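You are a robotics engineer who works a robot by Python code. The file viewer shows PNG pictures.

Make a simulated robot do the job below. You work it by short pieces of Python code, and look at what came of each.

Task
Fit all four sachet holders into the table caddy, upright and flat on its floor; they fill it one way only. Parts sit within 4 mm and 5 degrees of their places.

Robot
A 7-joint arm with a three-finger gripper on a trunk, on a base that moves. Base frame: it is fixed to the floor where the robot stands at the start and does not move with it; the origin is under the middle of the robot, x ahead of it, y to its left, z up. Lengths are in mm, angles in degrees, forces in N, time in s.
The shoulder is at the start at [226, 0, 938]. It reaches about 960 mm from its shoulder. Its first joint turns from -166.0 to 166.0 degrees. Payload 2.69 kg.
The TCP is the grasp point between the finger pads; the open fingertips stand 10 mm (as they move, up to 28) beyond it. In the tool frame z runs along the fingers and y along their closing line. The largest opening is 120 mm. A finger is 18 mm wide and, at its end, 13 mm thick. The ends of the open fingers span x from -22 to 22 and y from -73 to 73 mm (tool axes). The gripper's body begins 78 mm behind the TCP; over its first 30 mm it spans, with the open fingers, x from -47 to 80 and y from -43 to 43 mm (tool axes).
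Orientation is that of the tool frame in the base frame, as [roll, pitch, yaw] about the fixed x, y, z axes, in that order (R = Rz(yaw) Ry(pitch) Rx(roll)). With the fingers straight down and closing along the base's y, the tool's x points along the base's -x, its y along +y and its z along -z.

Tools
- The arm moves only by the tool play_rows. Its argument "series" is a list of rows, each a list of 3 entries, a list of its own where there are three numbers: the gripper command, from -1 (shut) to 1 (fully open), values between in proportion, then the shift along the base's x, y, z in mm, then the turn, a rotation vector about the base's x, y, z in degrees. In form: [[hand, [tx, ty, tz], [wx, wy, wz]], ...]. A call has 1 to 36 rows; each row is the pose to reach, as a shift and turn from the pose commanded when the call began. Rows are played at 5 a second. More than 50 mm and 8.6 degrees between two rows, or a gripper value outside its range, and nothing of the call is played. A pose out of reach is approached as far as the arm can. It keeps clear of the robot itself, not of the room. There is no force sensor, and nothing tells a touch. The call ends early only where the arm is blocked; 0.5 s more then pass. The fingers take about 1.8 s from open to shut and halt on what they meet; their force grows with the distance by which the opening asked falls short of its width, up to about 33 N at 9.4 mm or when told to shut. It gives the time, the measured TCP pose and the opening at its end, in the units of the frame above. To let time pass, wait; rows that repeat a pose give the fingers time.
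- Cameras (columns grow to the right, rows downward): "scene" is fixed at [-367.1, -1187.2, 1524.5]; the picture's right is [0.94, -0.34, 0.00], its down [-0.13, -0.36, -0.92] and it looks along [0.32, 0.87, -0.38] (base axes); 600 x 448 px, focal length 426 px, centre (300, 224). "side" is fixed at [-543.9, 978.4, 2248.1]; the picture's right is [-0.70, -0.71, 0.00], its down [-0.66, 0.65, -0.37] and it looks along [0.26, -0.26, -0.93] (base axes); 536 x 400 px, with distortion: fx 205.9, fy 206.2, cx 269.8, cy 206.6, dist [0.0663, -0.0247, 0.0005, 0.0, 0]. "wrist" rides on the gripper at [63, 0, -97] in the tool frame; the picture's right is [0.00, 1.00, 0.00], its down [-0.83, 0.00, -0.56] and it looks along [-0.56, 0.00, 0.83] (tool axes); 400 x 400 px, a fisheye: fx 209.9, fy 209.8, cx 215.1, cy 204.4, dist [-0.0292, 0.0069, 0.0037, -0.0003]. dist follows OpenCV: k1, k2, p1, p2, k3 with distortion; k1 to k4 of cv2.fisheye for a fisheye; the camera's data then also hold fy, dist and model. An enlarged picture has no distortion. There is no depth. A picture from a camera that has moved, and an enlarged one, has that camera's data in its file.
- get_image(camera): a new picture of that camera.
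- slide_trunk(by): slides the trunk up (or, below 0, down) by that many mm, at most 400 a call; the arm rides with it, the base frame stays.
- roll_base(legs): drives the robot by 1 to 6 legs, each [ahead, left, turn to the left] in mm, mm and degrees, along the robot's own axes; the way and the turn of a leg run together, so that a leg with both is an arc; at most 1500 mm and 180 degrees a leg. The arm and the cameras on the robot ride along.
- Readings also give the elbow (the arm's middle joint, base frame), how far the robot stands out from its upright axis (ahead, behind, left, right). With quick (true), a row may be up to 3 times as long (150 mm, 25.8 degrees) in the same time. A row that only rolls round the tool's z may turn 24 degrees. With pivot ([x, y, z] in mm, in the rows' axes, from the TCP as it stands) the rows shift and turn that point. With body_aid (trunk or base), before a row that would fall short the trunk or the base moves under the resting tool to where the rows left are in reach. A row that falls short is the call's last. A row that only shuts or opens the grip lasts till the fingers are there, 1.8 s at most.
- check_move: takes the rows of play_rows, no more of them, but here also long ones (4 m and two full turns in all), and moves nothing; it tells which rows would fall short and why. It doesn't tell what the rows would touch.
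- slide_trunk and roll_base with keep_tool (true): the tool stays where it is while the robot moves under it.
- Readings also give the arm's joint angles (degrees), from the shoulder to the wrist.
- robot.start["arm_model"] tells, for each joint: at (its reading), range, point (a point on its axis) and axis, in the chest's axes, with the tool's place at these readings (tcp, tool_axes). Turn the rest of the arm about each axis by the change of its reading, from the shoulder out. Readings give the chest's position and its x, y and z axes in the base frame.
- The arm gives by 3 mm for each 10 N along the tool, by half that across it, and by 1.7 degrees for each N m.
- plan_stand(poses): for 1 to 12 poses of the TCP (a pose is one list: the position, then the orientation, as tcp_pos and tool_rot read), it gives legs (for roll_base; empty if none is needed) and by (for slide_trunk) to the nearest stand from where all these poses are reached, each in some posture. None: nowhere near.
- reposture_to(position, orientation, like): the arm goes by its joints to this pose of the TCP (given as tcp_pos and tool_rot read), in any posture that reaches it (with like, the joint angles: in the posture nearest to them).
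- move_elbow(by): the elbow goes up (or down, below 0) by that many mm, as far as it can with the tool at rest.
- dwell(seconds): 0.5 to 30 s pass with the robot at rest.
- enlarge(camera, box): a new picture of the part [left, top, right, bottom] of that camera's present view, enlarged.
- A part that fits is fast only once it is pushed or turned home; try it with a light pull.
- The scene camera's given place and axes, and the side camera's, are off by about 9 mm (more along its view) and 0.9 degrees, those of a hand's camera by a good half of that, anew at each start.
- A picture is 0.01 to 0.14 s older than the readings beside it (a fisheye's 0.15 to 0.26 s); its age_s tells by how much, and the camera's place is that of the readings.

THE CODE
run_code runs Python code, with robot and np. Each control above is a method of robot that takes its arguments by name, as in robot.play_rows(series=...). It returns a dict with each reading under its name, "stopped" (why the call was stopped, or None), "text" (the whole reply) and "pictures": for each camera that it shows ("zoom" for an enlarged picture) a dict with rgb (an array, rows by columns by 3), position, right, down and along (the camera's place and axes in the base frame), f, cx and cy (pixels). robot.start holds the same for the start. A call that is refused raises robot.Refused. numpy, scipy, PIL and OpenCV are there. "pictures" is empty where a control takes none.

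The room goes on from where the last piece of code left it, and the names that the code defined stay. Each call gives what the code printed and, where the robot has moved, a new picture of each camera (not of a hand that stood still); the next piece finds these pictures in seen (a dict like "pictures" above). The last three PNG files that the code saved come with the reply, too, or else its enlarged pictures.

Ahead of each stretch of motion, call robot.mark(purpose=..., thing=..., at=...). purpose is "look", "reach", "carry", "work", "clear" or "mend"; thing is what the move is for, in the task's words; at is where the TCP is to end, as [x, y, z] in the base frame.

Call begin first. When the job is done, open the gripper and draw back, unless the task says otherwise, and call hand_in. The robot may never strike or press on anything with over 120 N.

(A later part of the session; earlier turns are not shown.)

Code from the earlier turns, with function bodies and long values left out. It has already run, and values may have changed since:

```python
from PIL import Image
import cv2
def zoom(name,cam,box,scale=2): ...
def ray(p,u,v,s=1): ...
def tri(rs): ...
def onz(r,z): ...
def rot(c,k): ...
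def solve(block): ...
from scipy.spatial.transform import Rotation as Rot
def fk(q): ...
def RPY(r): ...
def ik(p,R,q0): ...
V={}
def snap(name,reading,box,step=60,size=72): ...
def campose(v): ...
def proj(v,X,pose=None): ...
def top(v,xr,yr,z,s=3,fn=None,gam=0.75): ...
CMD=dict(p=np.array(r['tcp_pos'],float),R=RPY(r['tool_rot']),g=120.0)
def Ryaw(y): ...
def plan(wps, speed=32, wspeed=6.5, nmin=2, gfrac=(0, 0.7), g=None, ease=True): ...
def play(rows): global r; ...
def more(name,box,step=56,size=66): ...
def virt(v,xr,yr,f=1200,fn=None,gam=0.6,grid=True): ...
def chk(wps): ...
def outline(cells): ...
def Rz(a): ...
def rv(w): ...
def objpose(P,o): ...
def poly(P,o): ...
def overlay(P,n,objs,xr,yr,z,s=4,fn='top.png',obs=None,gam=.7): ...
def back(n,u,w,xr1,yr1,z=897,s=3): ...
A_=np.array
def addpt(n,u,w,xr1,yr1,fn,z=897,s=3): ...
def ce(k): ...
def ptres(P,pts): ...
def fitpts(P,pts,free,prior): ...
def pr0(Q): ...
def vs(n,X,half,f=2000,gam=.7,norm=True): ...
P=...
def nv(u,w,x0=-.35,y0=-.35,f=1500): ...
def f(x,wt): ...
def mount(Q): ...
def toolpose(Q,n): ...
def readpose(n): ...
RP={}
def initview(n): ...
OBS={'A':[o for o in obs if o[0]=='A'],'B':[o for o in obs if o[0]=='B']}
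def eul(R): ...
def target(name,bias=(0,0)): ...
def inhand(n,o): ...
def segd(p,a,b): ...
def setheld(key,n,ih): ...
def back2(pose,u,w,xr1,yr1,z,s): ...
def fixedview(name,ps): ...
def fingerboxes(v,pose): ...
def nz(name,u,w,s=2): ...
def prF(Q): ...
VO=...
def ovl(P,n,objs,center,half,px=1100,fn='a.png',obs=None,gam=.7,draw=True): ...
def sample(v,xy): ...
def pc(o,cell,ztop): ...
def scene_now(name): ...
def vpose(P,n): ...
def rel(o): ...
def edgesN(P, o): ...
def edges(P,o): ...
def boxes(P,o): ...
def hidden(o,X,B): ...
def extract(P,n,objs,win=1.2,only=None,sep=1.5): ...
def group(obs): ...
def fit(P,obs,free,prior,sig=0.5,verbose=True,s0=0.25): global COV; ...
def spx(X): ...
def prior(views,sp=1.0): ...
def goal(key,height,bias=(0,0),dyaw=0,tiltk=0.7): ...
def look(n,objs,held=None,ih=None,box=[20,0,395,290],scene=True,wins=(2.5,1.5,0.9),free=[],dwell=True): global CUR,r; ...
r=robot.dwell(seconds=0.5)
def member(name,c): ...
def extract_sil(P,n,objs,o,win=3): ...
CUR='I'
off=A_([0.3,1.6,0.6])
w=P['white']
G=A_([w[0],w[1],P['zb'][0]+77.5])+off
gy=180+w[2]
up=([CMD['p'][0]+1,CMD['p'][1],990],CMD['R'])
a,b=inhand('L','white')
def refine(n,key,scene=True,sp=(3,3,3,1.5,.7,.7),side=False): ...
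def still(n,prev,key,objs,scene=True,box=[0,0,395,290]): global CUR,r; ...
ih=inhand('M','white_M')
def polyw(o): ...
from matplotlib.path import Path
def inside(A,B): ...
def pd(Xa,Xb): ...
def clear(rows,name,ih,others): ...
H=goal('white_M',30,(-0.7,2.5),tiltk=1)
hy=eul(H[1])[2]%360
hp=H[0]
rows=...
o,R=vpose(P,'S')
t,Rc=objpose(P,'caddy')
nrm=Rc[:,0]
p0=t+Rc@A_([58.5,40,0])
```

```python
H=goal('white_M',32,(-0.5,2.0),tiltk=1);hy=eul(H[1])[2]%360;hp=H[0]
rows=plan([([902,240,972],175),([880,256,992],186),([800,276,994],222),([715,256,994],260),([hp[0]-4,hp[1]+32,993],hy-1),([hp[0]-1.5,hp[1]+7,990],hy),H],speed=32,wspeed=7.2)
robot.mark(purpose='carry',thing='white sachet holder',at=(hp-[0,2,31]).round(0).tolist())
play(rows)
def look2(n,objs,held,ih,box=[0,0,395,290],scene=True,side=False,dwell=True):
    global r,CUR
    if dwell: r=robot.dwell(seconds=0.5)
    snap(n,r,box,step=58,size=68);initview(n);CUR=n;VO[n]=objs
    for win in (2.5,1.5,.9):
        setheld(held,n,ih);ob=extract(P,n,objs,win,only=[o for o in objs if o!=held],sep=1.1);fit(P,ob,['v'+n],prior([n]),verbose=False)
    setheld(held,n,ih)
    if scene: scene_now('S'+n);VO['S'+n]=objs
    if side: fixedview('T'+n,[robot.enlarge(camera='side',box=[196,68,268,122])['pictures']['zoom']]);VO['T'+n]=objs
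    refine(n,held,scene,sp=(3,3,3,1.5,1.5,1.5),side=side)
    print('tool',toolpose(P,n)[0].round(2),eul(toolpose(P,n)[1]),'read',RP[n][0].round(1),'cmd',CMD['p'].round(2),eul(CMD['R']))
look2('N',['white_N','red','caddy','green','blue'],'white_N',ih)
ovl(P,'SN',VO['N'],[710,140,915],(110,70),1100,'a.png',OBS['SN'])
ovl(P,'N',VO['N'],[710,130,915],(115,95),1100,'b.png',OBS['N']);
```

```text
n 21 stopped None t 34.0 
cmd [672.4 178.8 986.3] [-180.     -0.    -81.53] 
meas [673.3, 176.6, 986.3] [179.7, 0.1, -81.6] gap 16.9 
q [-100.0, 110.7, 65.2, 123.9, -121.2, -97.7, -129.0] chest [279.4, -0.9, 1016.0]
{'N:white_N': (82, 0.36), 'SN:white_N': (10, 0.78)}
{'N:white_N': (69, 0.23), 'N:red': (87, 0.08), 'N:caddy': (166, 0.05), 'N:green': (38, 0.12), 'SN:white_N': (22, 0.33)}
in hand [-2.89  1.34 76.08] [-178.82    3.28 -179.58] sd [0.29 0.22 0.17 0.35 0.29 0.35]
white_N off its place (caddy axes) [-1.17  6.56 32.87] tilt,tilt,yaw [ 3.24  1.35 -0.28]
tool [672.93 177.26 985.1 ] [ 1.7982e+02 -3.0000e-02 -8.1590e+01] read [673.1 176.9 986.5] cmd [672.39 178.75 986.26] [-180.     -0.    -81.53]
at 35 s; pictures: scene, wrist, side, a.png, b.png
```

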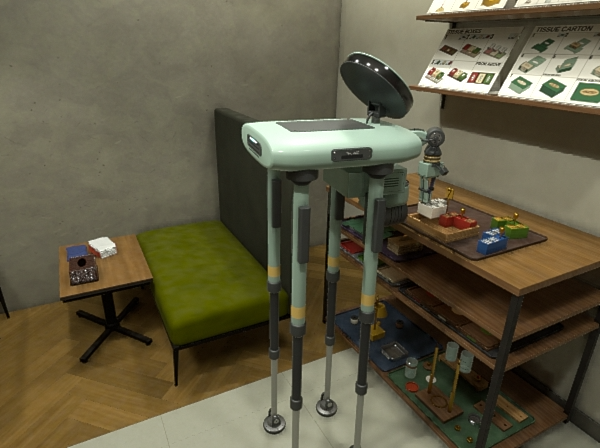

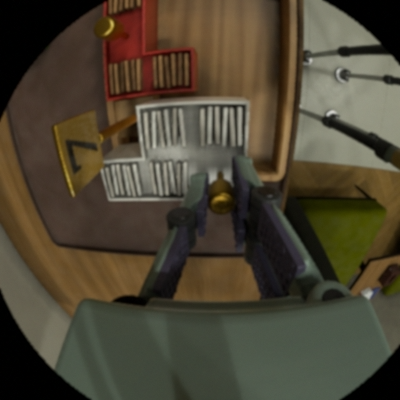

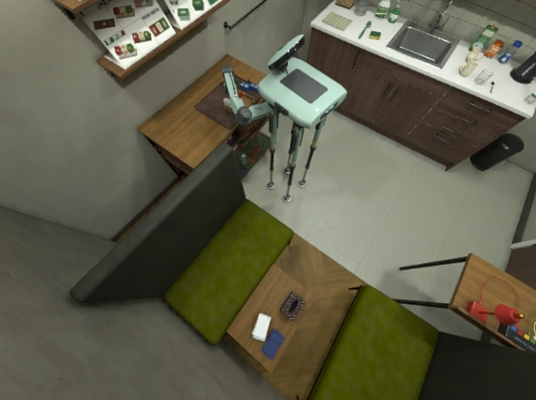

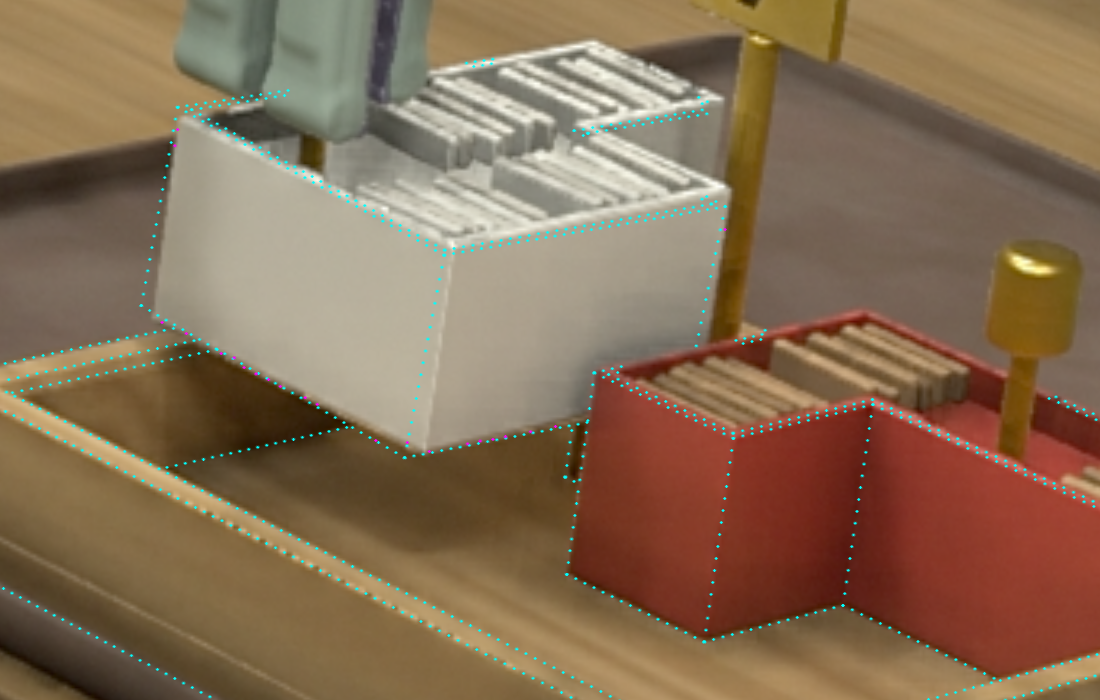

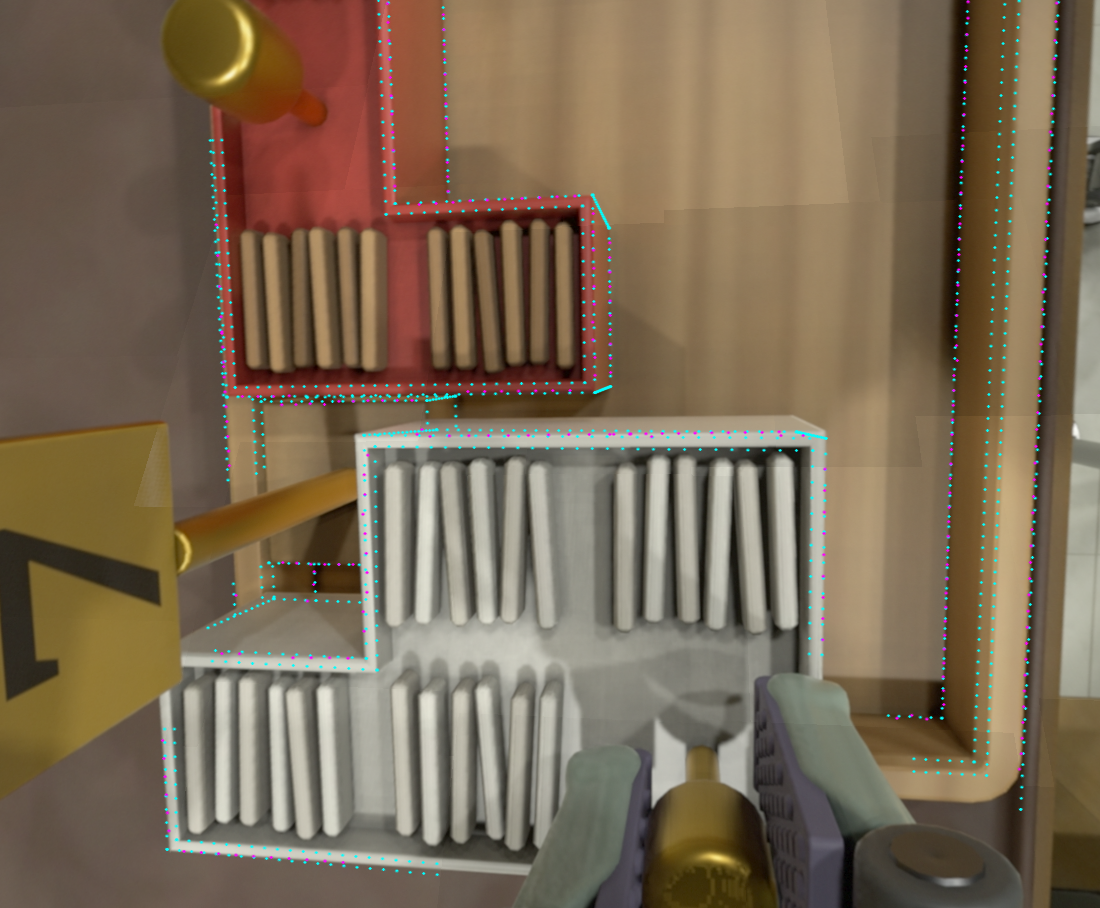

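```python
def refine2(n,key,scene=True,side=False,sp=(1.5,1.5,1,1,.7,.7),wins=(1.2,.8,.6)):
    objs=VO[n];h0=P[key].copy();pv=prior([n]);sp=A_(sp)[:len(h0)];views=[n]+(['S'+n] if scene else [])+(['T'+n] if side else [])
    for win in wins:
        OBS[n]=extract(P,n,objs,win,sep=1.1);ob=list(OBS[n])
        for m in views[1:]: OBS[m]=extract(P,m,objs,win*1.5,only=[key],sep=1.1);ob+=OBS[m]
        fit(P,ob,['v'+n,key],lambda Q:np.r_[pv(Q),(Q[key]-h0)/sp],verbose=win==wins[-1])
    a,b=inhand(n,key);print('in hand',a.round(2),eul(b),'sd',COV[key]);rel(key)
setheld('white_N','N',ih);refine2('N','white_N')
ovl(P,'SN',VO['N'],[710,140,915],(110,70),1100,'a.png',OBS['SN'])
ovl(P,'N',VO['N'],[710,140,915],(115,95),1100,'b.png',OBS['N']);
a=virt(V['M'],(-0.7,0.3),(-0.65,0.15),1000);b=virt(V['N'],(-0.7,0.3),(-0.65,0.15),1000)
Image.fromarray(np.dstack([a[...,1],b[...,1],b[...,1]])).save('c.png')
```

```text
{'N:white_N': (105, 0.06), 'N:red': (87, 0.07), 'N:caddy': (166, 0.04), 'N:green': (38, 0.09), 'SN:white_N': (57, 0.14)}
in hand [ 0.39  0.84 77.35] [179.99  -0.   179.67] sd [0.19 0.16 0.1  0.24 0.17 0.23]
white_N off its place (caddy axes) [-0.64  3.26 31.67] tilt,tilt,yaw [0.01 0.19 0.4 ]
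at 35 s; pictures: a.png, b.png, c.png
```

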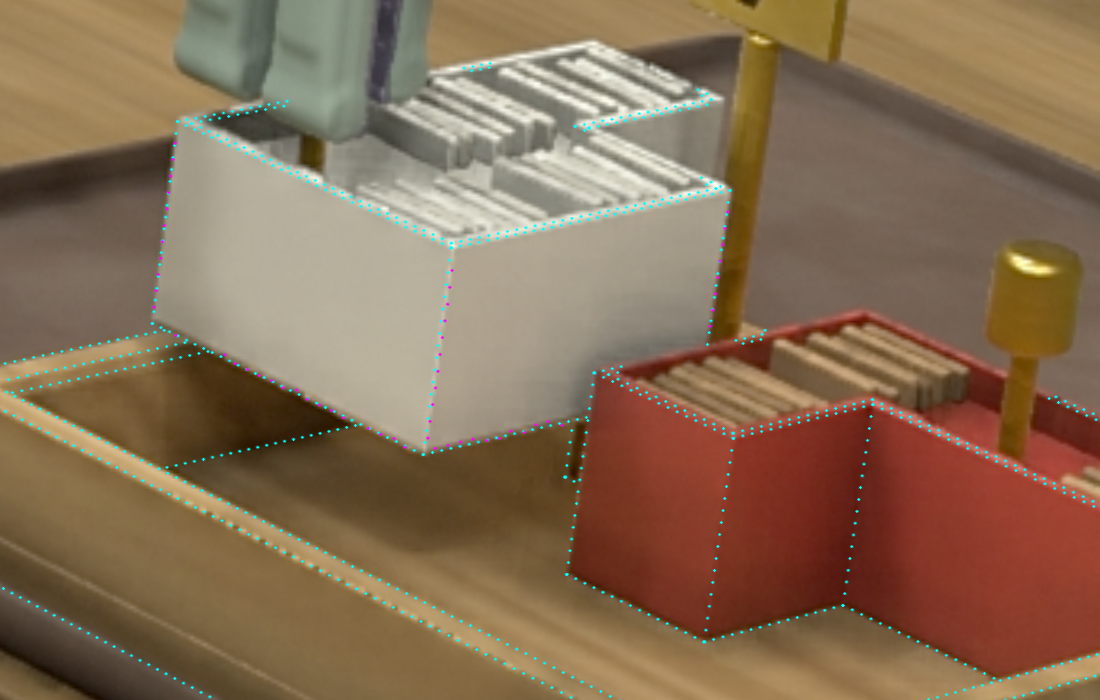

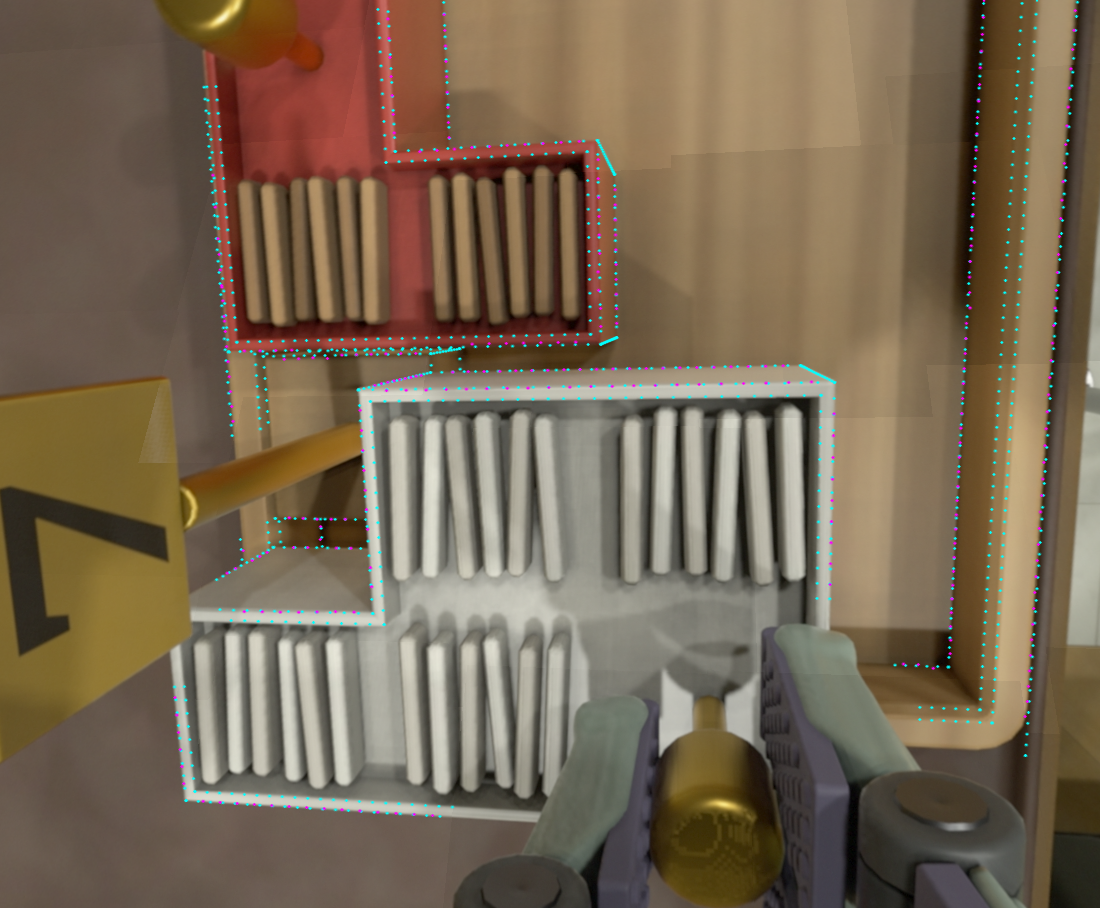

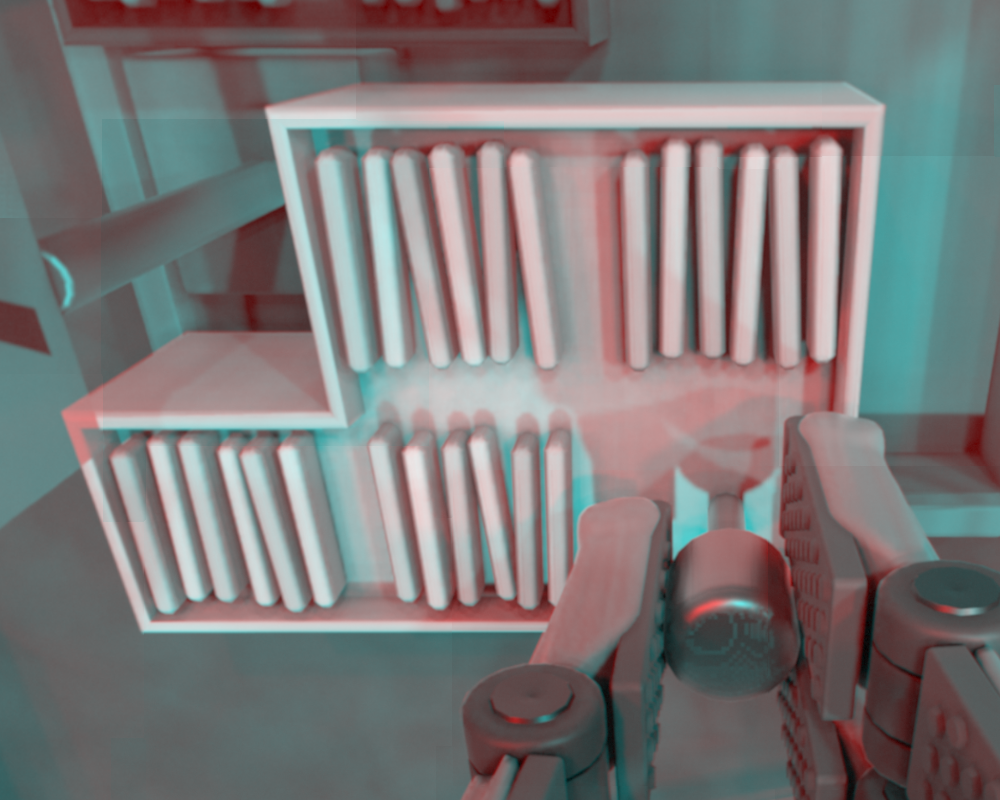

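```python
ih=inhand('N','white_N')
g1=goal('white_N',29.5,(0.35,0.2),dyaw=-0.05,tiltk=0.5);g2=(g1[0]-[0,0,9.5],g1[1]);print(g1[0]-CMD['p'])
def rows_to(gs,grip=-1):
    return [[grip,(g[0]-CMD['p']).round(3).tolist(),np.degrees(Rot.from_matrix(g[1]@CMD['R'].T).as_rotvec()).round(4).tolist()] for g in gs]
def mix(g,a,dz=None):
    p=CMD['p']+(g[0]-CMD['p'])*a
    if dz is not None: p[2]=g[0][2]+dz
    return p,Rot.from_rotvec(Rot.from_matrix(g[1]@CMD['R'].T).as_rotvec()*a).as_matrix()@CMD['R']
play(rows_to([mix(g1,.6,1.5),mix(g1,1,.5),mix(g1,1,-1.2),mix(g1,1,-5),g2]))
def look2(n,objs,held,ih,box=[0,0,395,290],scene=True,side=False,dwell=True,**k):
    global r,CUR
    if dwell: r=robot.dwell(seconds=0.5)
    snap(n,r,box,step=58,size=68);initview(n);CUR=n;VO[n]=objs
    for win in (2.5,1.5,.9):
        setheld(held,n,ih);ob=extract(P,n,objs,win,only=[o for o in objs if o!=held],sep=1.1);fit(P,ob,['v'+n],prior([n]),verbose=False)
    setheld(held,n,ih)
    if scene: scene_now('S'+n);VO['S'+n]=objs
    if side: fixedview('T'+n,[robot.enlarge(camera='side',box=[196,68,268,122])['pictures']['zoom']]);VO['T'+n]=objs
    refine2(n,held,scene,side,**k)
    print('tool',toolpose(P,n)[0].round(2),eul(toolpose(P,n)[1]),'read',RP[n][0].round(1),'cmd',CMD['p'].round(2),eul(CMD['R']))
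look2('O',['white_O','red','caddy','green','blue'],'white_O',ih)
ovl(P,'SO',VO['O'],[710,140,915],(110,70),900,'a.png',OBS['SO'])
ovl(P,'O',VO['O'],[710,140,915],(115,95),900,'b.png',OBS['O']);
```

```text
[ 1.30219462 -2.91000485 -2.17006461]
n 5 stopped None t 35.8 
cmd [673.7 175.8 974.6] [-179.91   -0.    -81.98] 
meas [673.4, 174.2, 974.4] [-179.7, 0.3, -82.0] gap 16.9 
q [-99.9, 109.9, 66.2, 125.4, -119.7, -96.4, -129.4] chest [279.4, -0.8, 1016.0]
{'O:white_O': (105, 0.06), 'O:red': (104, 0.07), 'O:caddy': (145, 0.03), 'O:green': (30, 0.08), 'SO:white_O': (53, 0.42)}
in hand [ 0.38  0.88 77.18] [-1.7992e+02 -2.0000e-02  1.7970e+02] sd [0.2  0.15 0.1  0.24 0.17 0.24]
white_O off its place (caddy axes) [ 1.09  0.65 20.46] tilt,tilt,yaw [ 0.25 -0.37 -0.13]
tool [674.32 174.37 973.81] [-179.55    0.27  -82.1 ] read [674.  174.5 975.4] cmd [673.69 175.84 974.59] [-179.91   -0.    -81.98]
at 36 s; pictures: scene, wrist, side, a.png, b.png
```

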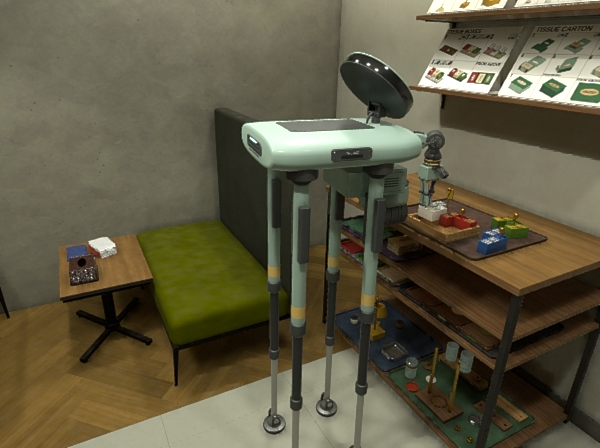

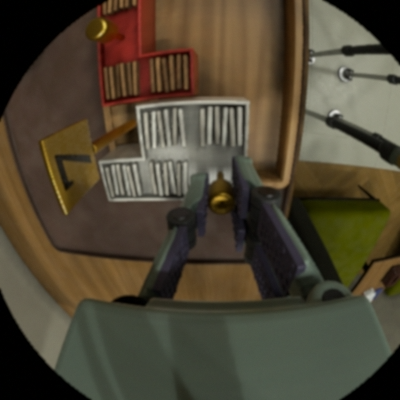

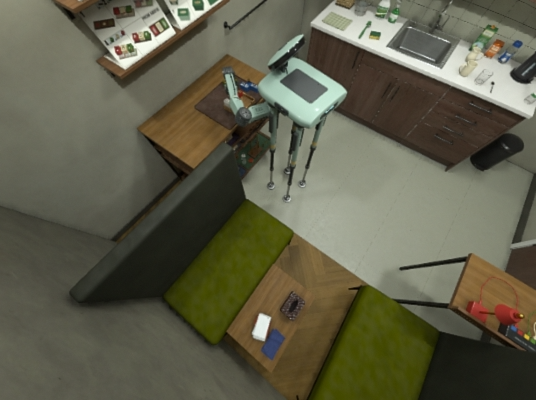

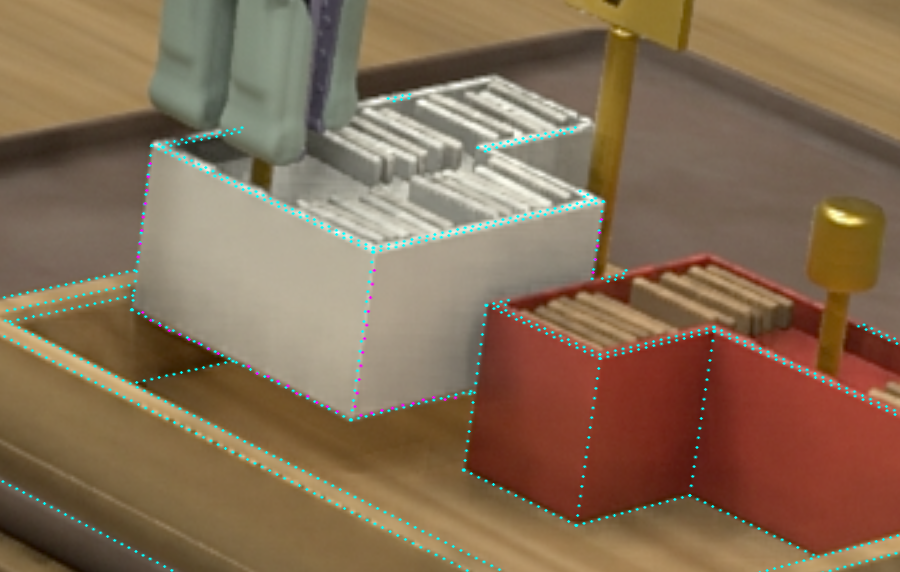

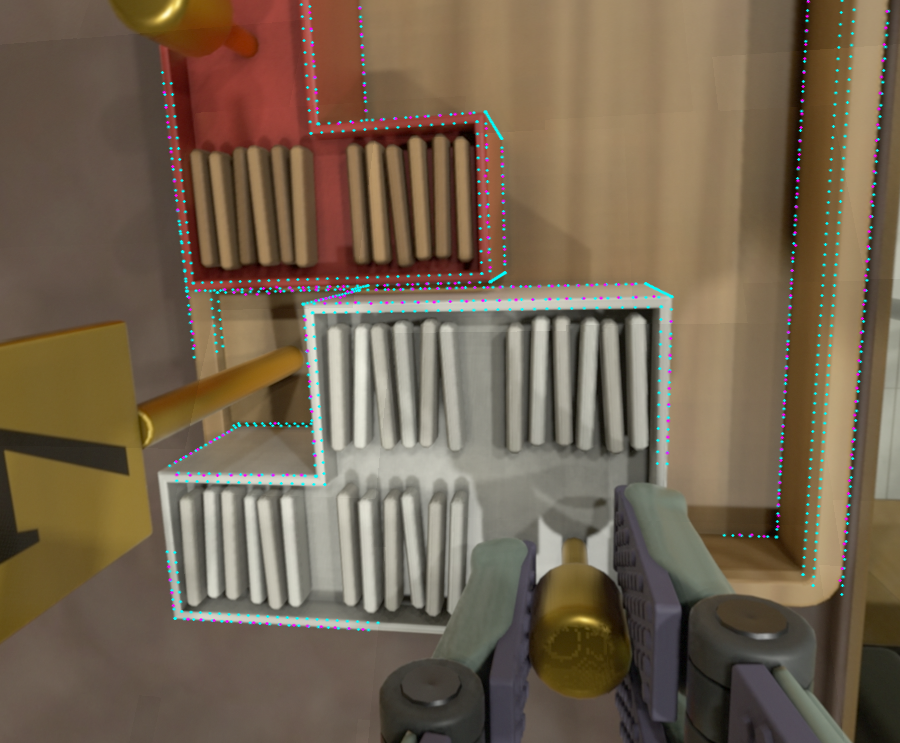

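```python
ih=inhand('O','white_O')
g=goal('white_O',0.5,(0.55,0.45),tiltk=0.6);print(g[0]-CMD['p'])
play(rows_to([mix(g,.4,16),mix(g,.8,10),mix(g,1,4.5),mix(g,1,1.2),g]))
look2('Q',['white_Q','red','caddy','green','blue'],'white_Q',ih)
ovl(P,'SQ',VO['Q'],[710,140,905],(110,70),900,'a.png',OBS['SQ'])
ovl(P,'Q',VO['Q'],[710,140,915],(115,95),900,'b.png',OBS['Q']);
```

```text
[ -0.24089206  -0.02416731 -19.9644633 ]
n 5 stopped None t 37.6 
cmd [673.5 175.8 954.6] [ 1.7987e+02 -1.6000e-01 -8.1850e+01] 
meas [674.6, 175.4, 956.1] [-179.9, -0.3, -82.1] gap 16.9 
q [-99.8, 108.3, 68.5, 126.8, -117.7, -95.0, -129.7] chest [279.2, -0.9, 1016.2]
{'Q:white_Q': (93, 0.05), 'Q:red': (94, 0.07), 'Q:caddy': (144, 0.05), 'Q:green': (20, 0.16), 'SQ:white_Q': (31, 0.51)}
in hand [ 0.44  0.94 76.92] [-1.7984e+02  8.0000e-02  1.7973e+02] sd [0.21 0.17 0.1  0.37 0.19 0.29]
white_Q off its place (caddy axes) [1.16 0.43 1.32] tilt,tilt,yaw [-0.12 -0.1  -0.19]
tool [674.63 174.9  954.4 ] [-179.74   -0.2   -82.13] read [674.4 175.3 955.8] cmd [673.45 175.82 954.63] [ 1.7987e+02 -1.6000e-01 -8.1850e+01]
at 38 s; pictures: scene, wrist, side, a.png, b.png
```

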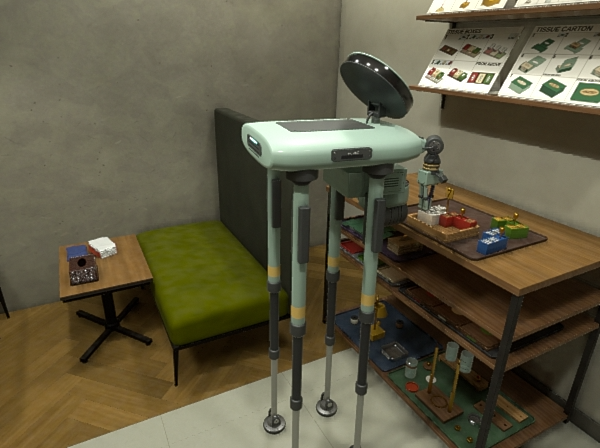

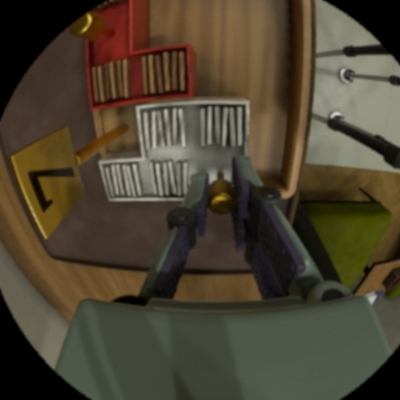

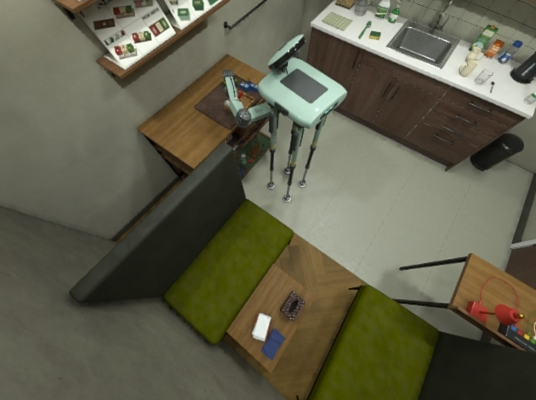

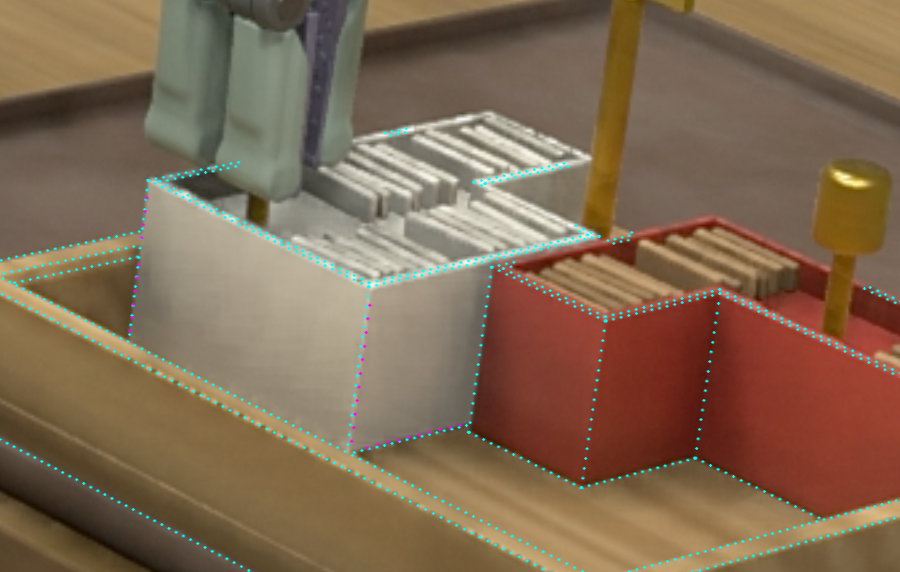

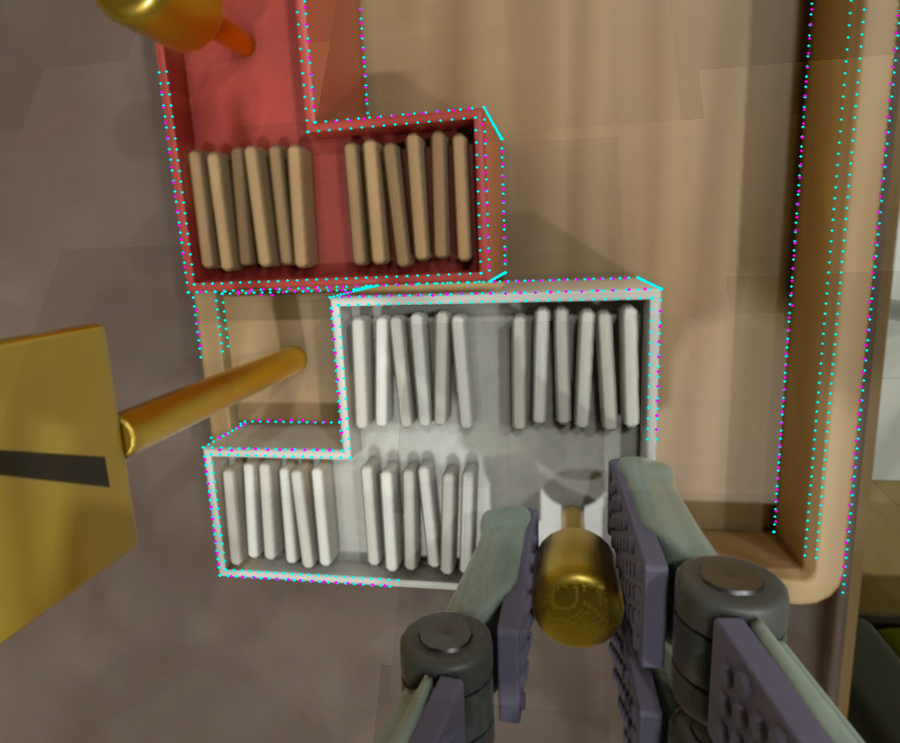

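```python
robot.mark(purpose='clear',thing='white sachet holder',at=[674,176,1000])
play([[42/60-1,[0,0,0],[0,0,0]]])
def still(n,prev,key,objs,scene=True,box=[0,0,395,290],sil=False):
    global r,CUR
    snap(n,r,box,step=58,size=68);P['v'+n]=P['v'+prev]+np.r_[V[prev]['pos']-V[n]['pos'],0,0,0];CUR=n;VO[n]=objs
    if scene: scene_now('S'+n);VO['S'+n]=objs
    for win in (2,.8):
        ob=extract(P,n,objs,win,only=[o for o in objs if o!=key],sep=1.1);fit(P,ob,['v'+n],prior([n]),verbose=False)
    (refine if sil else refine2)(n,key,scene)
P['white']=P['white_Q'].copy()
still('R','Q','white',['white','red','caddy','green','blue'])
ovl(P,'R',VO['R'],[710,140,915],(115,95),800,'b.png',OBS['R']);
off=A_([-0.3,1.6,0.8])
w=P['green'];G=A_([w[0],w[1],P['zb'][0]+77.5])+off;gy=270+w[2]
rows=plan([([CMD['p'][0],CMD['p'][1]-1,992],CMD['R']),([682,140,1008],277),([715,62,1012],275),([810,8,1012],270),([G[0]-25,G[1]+1,1003],gy+1),([G[0],G[1],974],gy),(G,gy)],speed=38,wspeed=7.5,g=42)
t,R=objpose(P,'caddy');plate=[(t+R@A_([60,40+s,0]))[:2] for s in(-21,21)]
for row in rows:
    p=CMD['p']+row[1];Rt=rv(row[2])@CMD['R'];F=[(p+Rt@A_([x,y,0]))[:2] for x in(-24,24) for y in(-52,0,52)];print(p.round(0),round(eul(Rt)[2]%360),round(min(segd(q,*plate) for q in F)))
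print(robot.check_move(series=rows)['text'])
```

```text
n 1 stopped None t 38.8 
cmd [673.5 175.8 954.6] [ 1.7987e+02 -1.6000e-01 -8.1850e+01] 
meas [674.1, 175.6, 954.2] [179.9, -0.2, -81.8] gap 41.4 
q [-99.7, 108.4, 68.7, 126.8, -117.6, -95.0, -130.0] chest [279.3, -0.9, 1016.1]
{'R:white': (90, 0.06), 'R:red': (90, 0.07), 'R:caddy': (137, 0.05), 'R:green': (16, 0.15), 'SR:white': (31, 0.46)}
in hand [ 0.73  0.65 75.37] [-1.7999e+02  2.0000e-02  1.7998e+02] sd [0.2  0.17 0.11 0.35 0.2  0.28]
white off its place (caddy axes) [1.12 0.47 1.38] tilt,tilt,yaw [-0.11 -0.04 -0.11]
[673. 176. 974.] 278 27
[673. 175. 992.] 278 27
[ 678.  155. 1005.] 277 26
[ 687.  125. 1009.] 277 21
[ 698.   93. 1011.] 276 14
[ 714.   63. 1012.] 275 33
[ 739.   41. 1012.] 274 64
[ 773.   21. 1012.] 272 80
[ 809.    8. 1012.] 270 93
[ 845.    0. 1011.] 268 104
[ 882.   -6. 1009.] 266 125
[ 914.  -10. 1006.] 265 148
[ 939.  -12. 1001.] 264 168
[958. -12. 981.] 263 183
[960. -12. 961.] 263 184
[960. -12. 944.] 263 184
every row is in reach
at 39 s; pictures: scene, wrist, side, b.png
```

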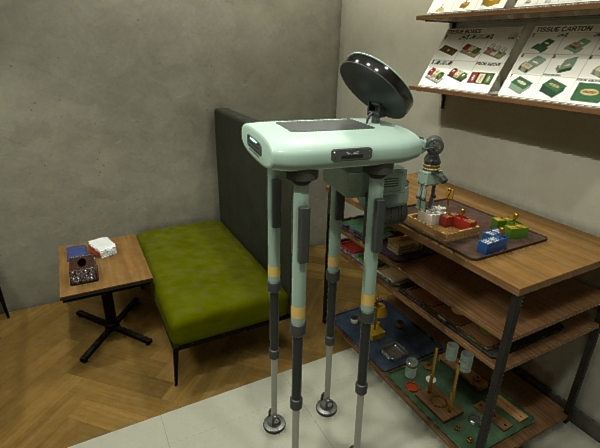

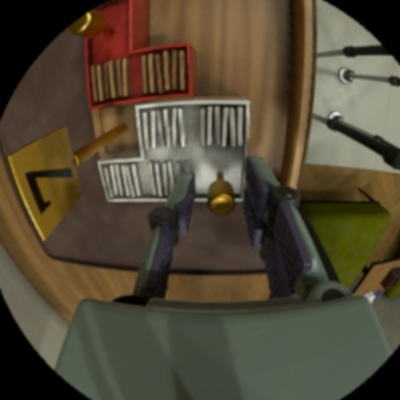

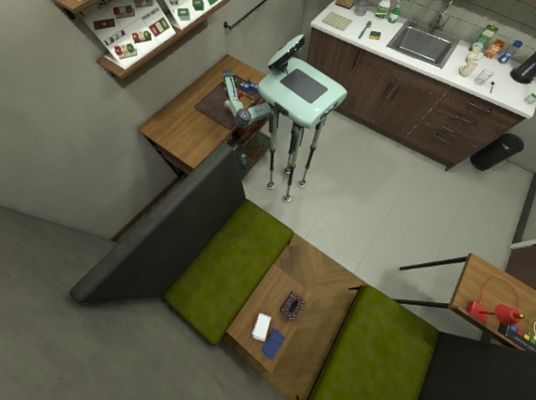

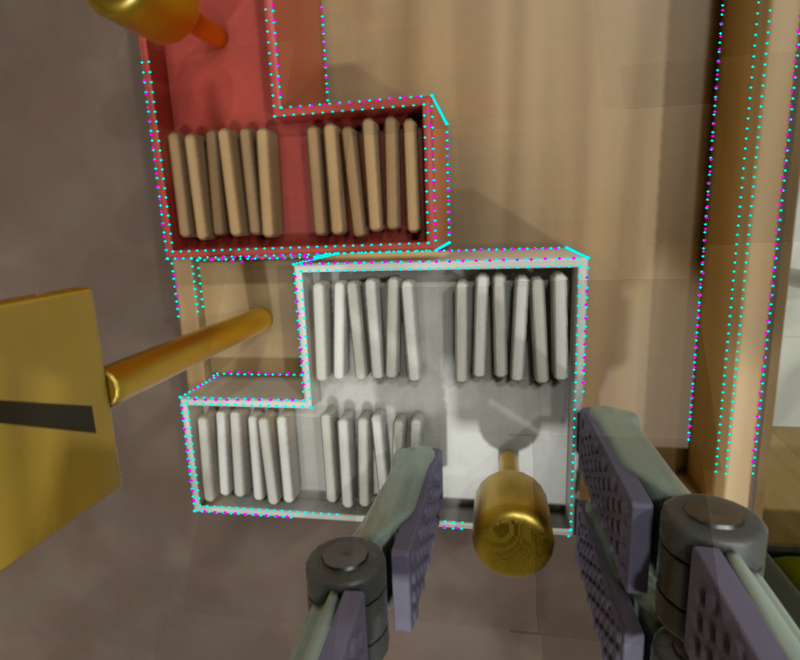

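```python
rows=plan([([CMD['p'][0],CMD['p'][1]-1,992],CMD['R']),([676,135,1010],277),([700,58,1018],275),([805,4,1016],270),([G[0]-25,G[1]+1,1003],gy+1),([G[0],G[1],976],gy),(G,gy)],speed=38,wspeed=7.5,g=42)
robot.mark(purpose='reach',thing='green sachet holder',at=G.round(0).tolist())
play(rows)
look('U',['green','white','red','caddy','blue'],box=[0,0,398,290])
a,b=inhand('U','green');print(a.round(2),eul(b))
ovl(P,'U',VO['U'],[900,-10,900],(130,110),900,'b.png',OBS['U']);
```

```text
n 16 stopped None t 42.6 
cmd [959.7 -12.4 944. ] [-180.     -0.    -97.31] 
meas [960.4, -12.9, 943.7] [179.8, 0.2, -97.0] gap 41.4 
q [-39.5, 106.4, 85.5, 78.2, -105.2, -97.7, -123.4] chest [278.1, 0.9, 1017.8]
{'U:green': (110, 0.1), 'U:white': (17, 0.15), 'U:red': (63, 0.27), 'U:caddy': (126, 0.08), 'U:blue': (140, 0.17)}
tool [959.76 -12.98 942.01] [ 1.7999e+02  1.1000e-01 -9.7100e+01] read [960.  -13.1 943. ] cmd [959.68 -12.41 943.98] [-180.     -0.    -97.31]
[ 1.14 -0.36 76.33] [ 1.7989e+02  1.0000e-02 -8.9800e+01]
at 43 s; pictures: scene, wrist, side, b.png
```

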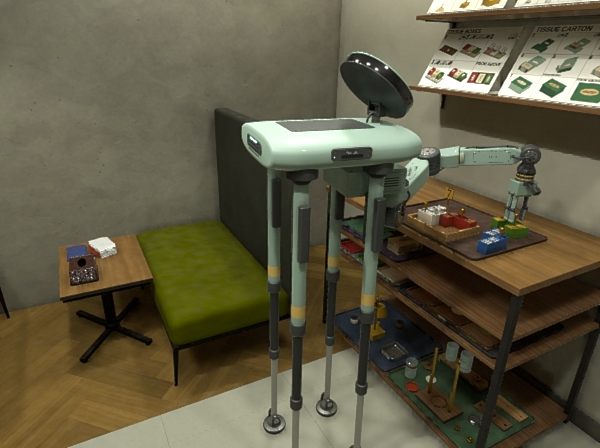

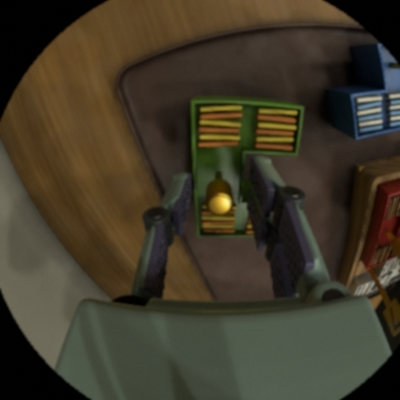

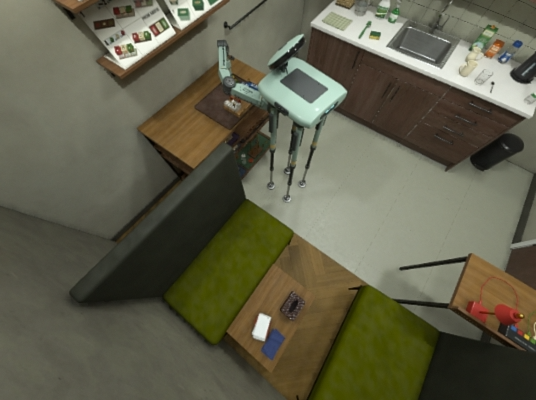

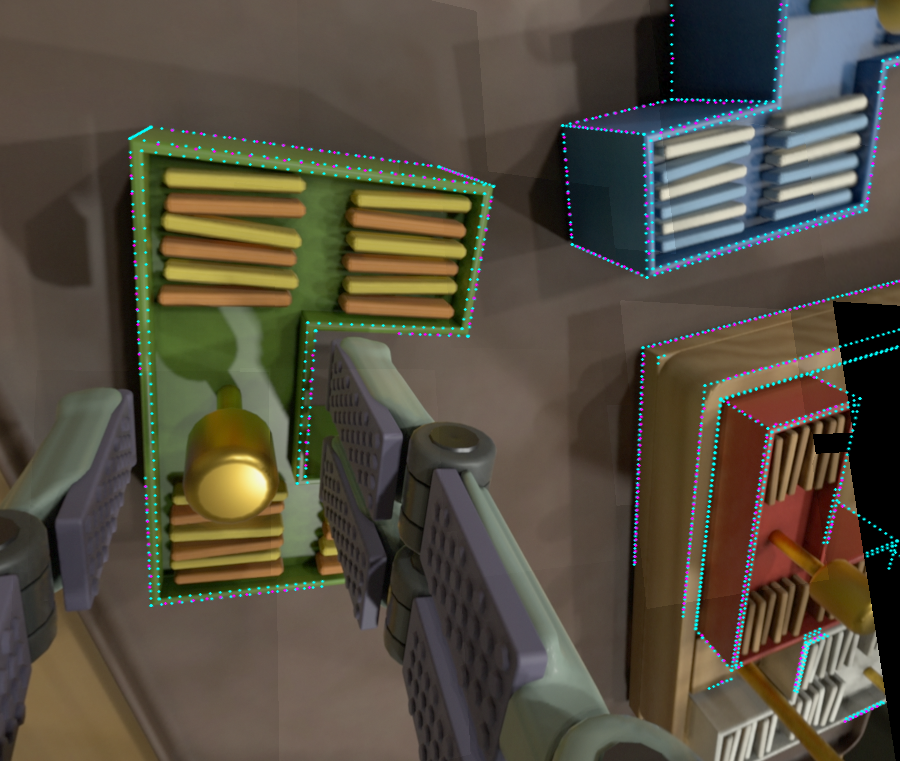

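```python
play([[-1,[0,0,0],[0,0,0]]])
P['green_V']=P['green'].copy()
still('V','U','green_V',['green_V','white','red','caddy','blue'],scene=True,box=[0,0,398,290],sil=True)
ih=inhand('V','green_V')
ovl(P,'V',VO['V'],[930,-20,900],(90,85),800,'b.png',OBS['V']);
H=goal('green_V',50,(-0.4,-0.9),tiltk=1);hy=eul(H[1])[2]%360;hp=H[0];print(hp,hy)
rows=plan([([958,-13,985],262),([925,-12,1030],252),([830,-10,1044],222),([735,-2,1042],195),([hp[0]+1,hp[1]-3,1024],hy),H],speed=34,wspeed=7.2)
clear(rows,'green',ih,['red','blue','white']);print(robot.check_move(series=rows)['text'])
```

```text
n 1 stopped None t 44.0 
cmd [959.7 -12.4 944. ] [-180.     -0.    -97.31] 
meas [960.6, -12.8, 943.7] [180.0, 0.1, -97.4] gap 16.5 
q [-39.6, 106.3, 85.4, 78.2, -105.2, -97.7, -123.1] chest [278.2, 0.9, 1017.8]
{'V:green_V': (81, 0.09), 'SV:green_V': (69, 0.3)}
{'V:green_V': (88, 0.08), 'V:white': (17, 0.22), 'V:red': (63, 0.25), 'V:caddy': (132, 0.1), 'V:blue': (134, 0.1), 'SV:green_V': (69, 0.33)}
in hand [ 1.04  0.74 76.5 ] [ 1.7994e+02  4.0000e-02 -9.0110e+01] sd [0.15 0.15 0.14]
green_V off its place (caddy axes) [256.1  -66.89 -10.48] tilt,tilt,yaw [ 0.    0.   74.49]
[ 696.49563118   14.20345019 1004.46334306] 188.21
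[960. -13. 958.] yaw 263 bot 881.0 post 177 tcp-plate 241 {'red': (105, 139), 'blue': (41, 103), 'white': (177, 264)}
[959. -13. 977.] yaw 262 bot 901.0 post 176 tcp-plate 241 {'red': (105, 138), 'blue': (40, 102), 'white': (177, 263)}
[ 953.  -13. 1000.] yaw 260 bot 923.0 post 172 tcp-plate 236 {'red': (99, 134), 'blue': (33, 96), 'white': (172, 259)}
[ 934.  -13. 1023.] yaw 254 bot 947.0 post 159 tcp-plate 220 {'red': (78, 119), 'blue': (11, 82), 'white': (160, 246)}
[ 914.  -12. 1032.] yaw 248 bot 955.0 post 146 tcp-plate 205 {'red': (57, 103), 'blue': (-4, 74), 'white': (148, 233)}
[ 893.  -12. 1036.] yaw 242 bot 960.0 post 134 tcp-plate 189 {'red': (35, 86), 'blue': (-10, 71), 'white': (137, 221)}
[ 871.  -11. 1040.] yaw 235 bot 963.0 post 123 tcp-plate 174 {'red': (12, 69), 'blue': (-1, 61), 'white': (124, 208)}
[ 847.  -11. 1042.] yaw 227 bot 965.0 post 112 tcp-plate 160 {'red': (-3, 52), 'blue': (-1, 47), 'white': (109, 193)}
[ 823.  -10. 1042.] yaw 220 bot 966.0 post 101 tcp-plate 148 {'red': (-8, 35), 'blue': (-11, 49), 'white': (96, 178)}
[ 799.   -9. 1042.] yaw 212 bot 966.0 post 93 tcp-plate 138 {'red': (-3, 20), 'blue': (5, 67), 'white': (83, 162)}
[ 776.   -7. 1042.] yaw 205 bot 965.0 post 86 tcp-plate 132 {'red': (-3, 9), 'blue': (23, 85), 'white': (73, 148)}
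[ 753.   -5. 1041.] yaw 199 bot 964.0 post 80 tcp-plate 129 {'red': (0, 1), 'blue': (36, 97), 'white': (65, 135)}
[ 7.31e+02 -1.00e+00  1.04e+03] yaw 194 bot 963.0 post 76 tcp-plate 129 {'red': (-9, -4), 'blue': (44, 104), 'white': (59, 124)}
[ 706.    7. 1031.] yaw 189 bot 954.0 post 70 tcp-plate 130 {'red': (-4, 15), 'blue': (54, 113), 'white': (50, 112)}
[ 698.   12. 1018.] yaw 188 bot 942.0 post 67 tcp-plate 129 {'red': (2, 21), 'blue': (59, 120), 'white': (45, 106)}
[ 697.   14. 1003.] yaw 188 bot 926.0 post 65 tcp-plate 127 {'red': (1, 21), 'blue': (61, 122), 'white': (43, 104)}
every row is in reach
at 44 s; pictures: scene, wrist, side, b.png
```

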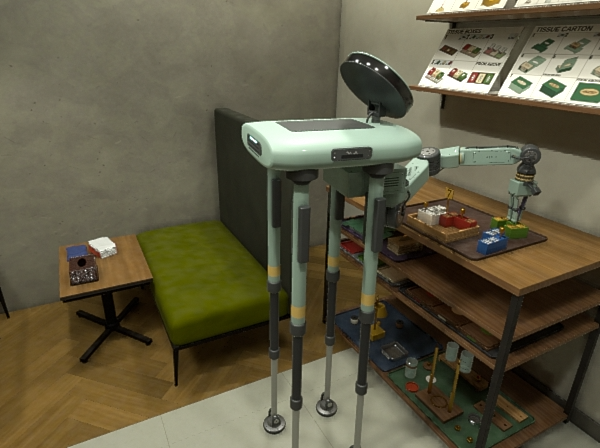

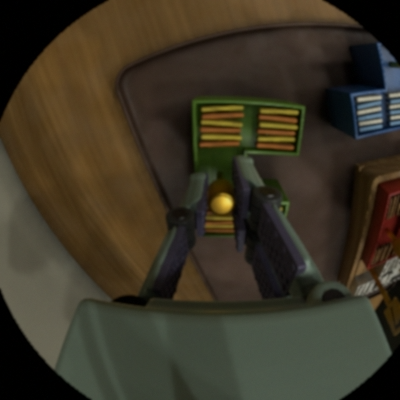

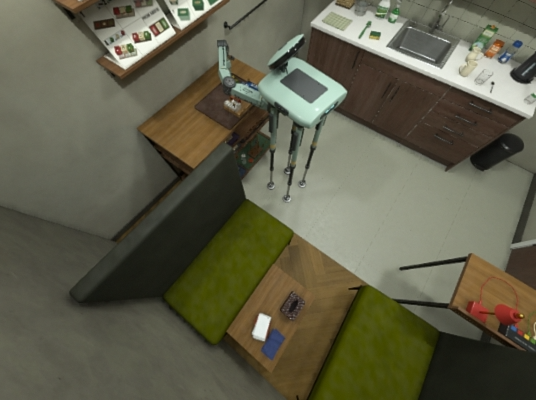

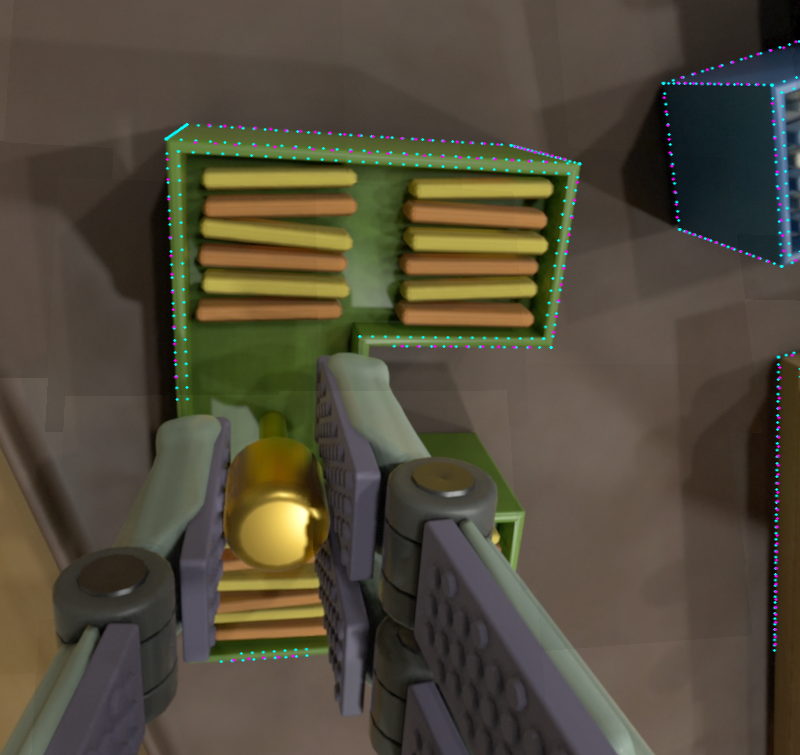

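```python
rows=plan([([958,-14,985],262),([925,-19,1030],252),([830,-28,1042],222),([735,-20,1040],195),([hp[0]+1,hp[1]-11,1026],hy),H],speed=34,wspeed=7.2)
clear(rows[-8:],'green',ih,['red','blue'])
robot.mark(purpose='carry',thing='green sachet holder',at=(hp-[0,0,49]).round(0).tolist())
play(rows)
look2('W',['green_W','white','red','caddy','blue'],'green_W',ih,box=[0,0,398,290],side=True)
ovl(P,'SW',VO['W'],[710,60,925],(110,75),1000,'a.png',OBS['SW'])
ovl(P,'W',VO['W'],[700,50,925],(125,105),1100,'b.png',OBS['W']);
```

```text
[ 810.  -28. 1040.] yaw 216 bot 964.0 post 111 tcp-plate 160 {'red': (0, 40), 'blue': (-1, 42)}
[ 787.  -27. 1040.] yaw 209 bot 963.0 post 105 tcp-plate 153 {'red': (-7, 30), 'blue': (-1, 61)}
[ 764.  -24. 1039.] yaw 202 bot 963.0 post 100 tcp-plate 148 {'red': (-5, 22), 'blue': (13, 74)}
[ 743.  -22. 1039.] yaw 197 bot 962.0 post 96 tcp-plate 147 {'red': (-3, 16), 'blue': (22, 83)}
[ 720.  -15. 1036.] yaw 192 bot 959.0 post 90 tcp-plate 145 {'red': (-13, 11), 'blue': (32, 92)}
[ 701.   -2. 1028.] yaw 189 bot 951.0 post 80 tcp-plate 139 {'red': (1, 20), 'blue': (46, 107)}
[ 697.    8. 1017.] yaw 188 bot 940.0 post 71 tcp-plate 133 {'red': (2, 22), 'blue': (55, 116)}
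[ 697.   14. 1003.] yaw 188 bot 926.0 post 65 tcp-plate 127 {'red': (1, 21), 'blue': (61, 122)}
n 17 stopped None t 47.9 
cmd [ 696.5   14.2 1004.5] [-180.     -0.   -171.79] 
meas [695.2, 11.6, 1002.6] [179.9, 0.2, -171.8] gap 16.5 
q [-70.9, 106.7, 58.5, 126.3, -122.7, -103.5, -72.3] chest [278.6, 0.4, 1016.3]
{'W:green_W': (74, 0.05), 'W:white': (129, 0.12), 'W:red': (53, 0.16), 'W:caddy': (83, 0.29), 'W:blue': (146, 0.13), 'SW:green_W': (78, 0.4), 'TW:green_W': (144, 0.35)}
in hand [ 1.25  0.76 76.51] [179.84  -0.19 -90.25] sd [0.11 0.19 0.12 0.17 0.24 0.12]
green_W off its place (caddy axes) [-1.1  -2.86 50.07] tilt,tilt,yaw [0.3  0.15 0.05]
tool [ 696.91   11.69 1002.74] [ 1.7988e+02  1.0000e-02 -1.7187e+02] read [ 695.7   12.1 1003.5] cmd [ 696.5    14.2  1004.46] [-180.     -0.   -171.79]
at 48 s; pictures: scene, wrist, side, a.png, b.png
```

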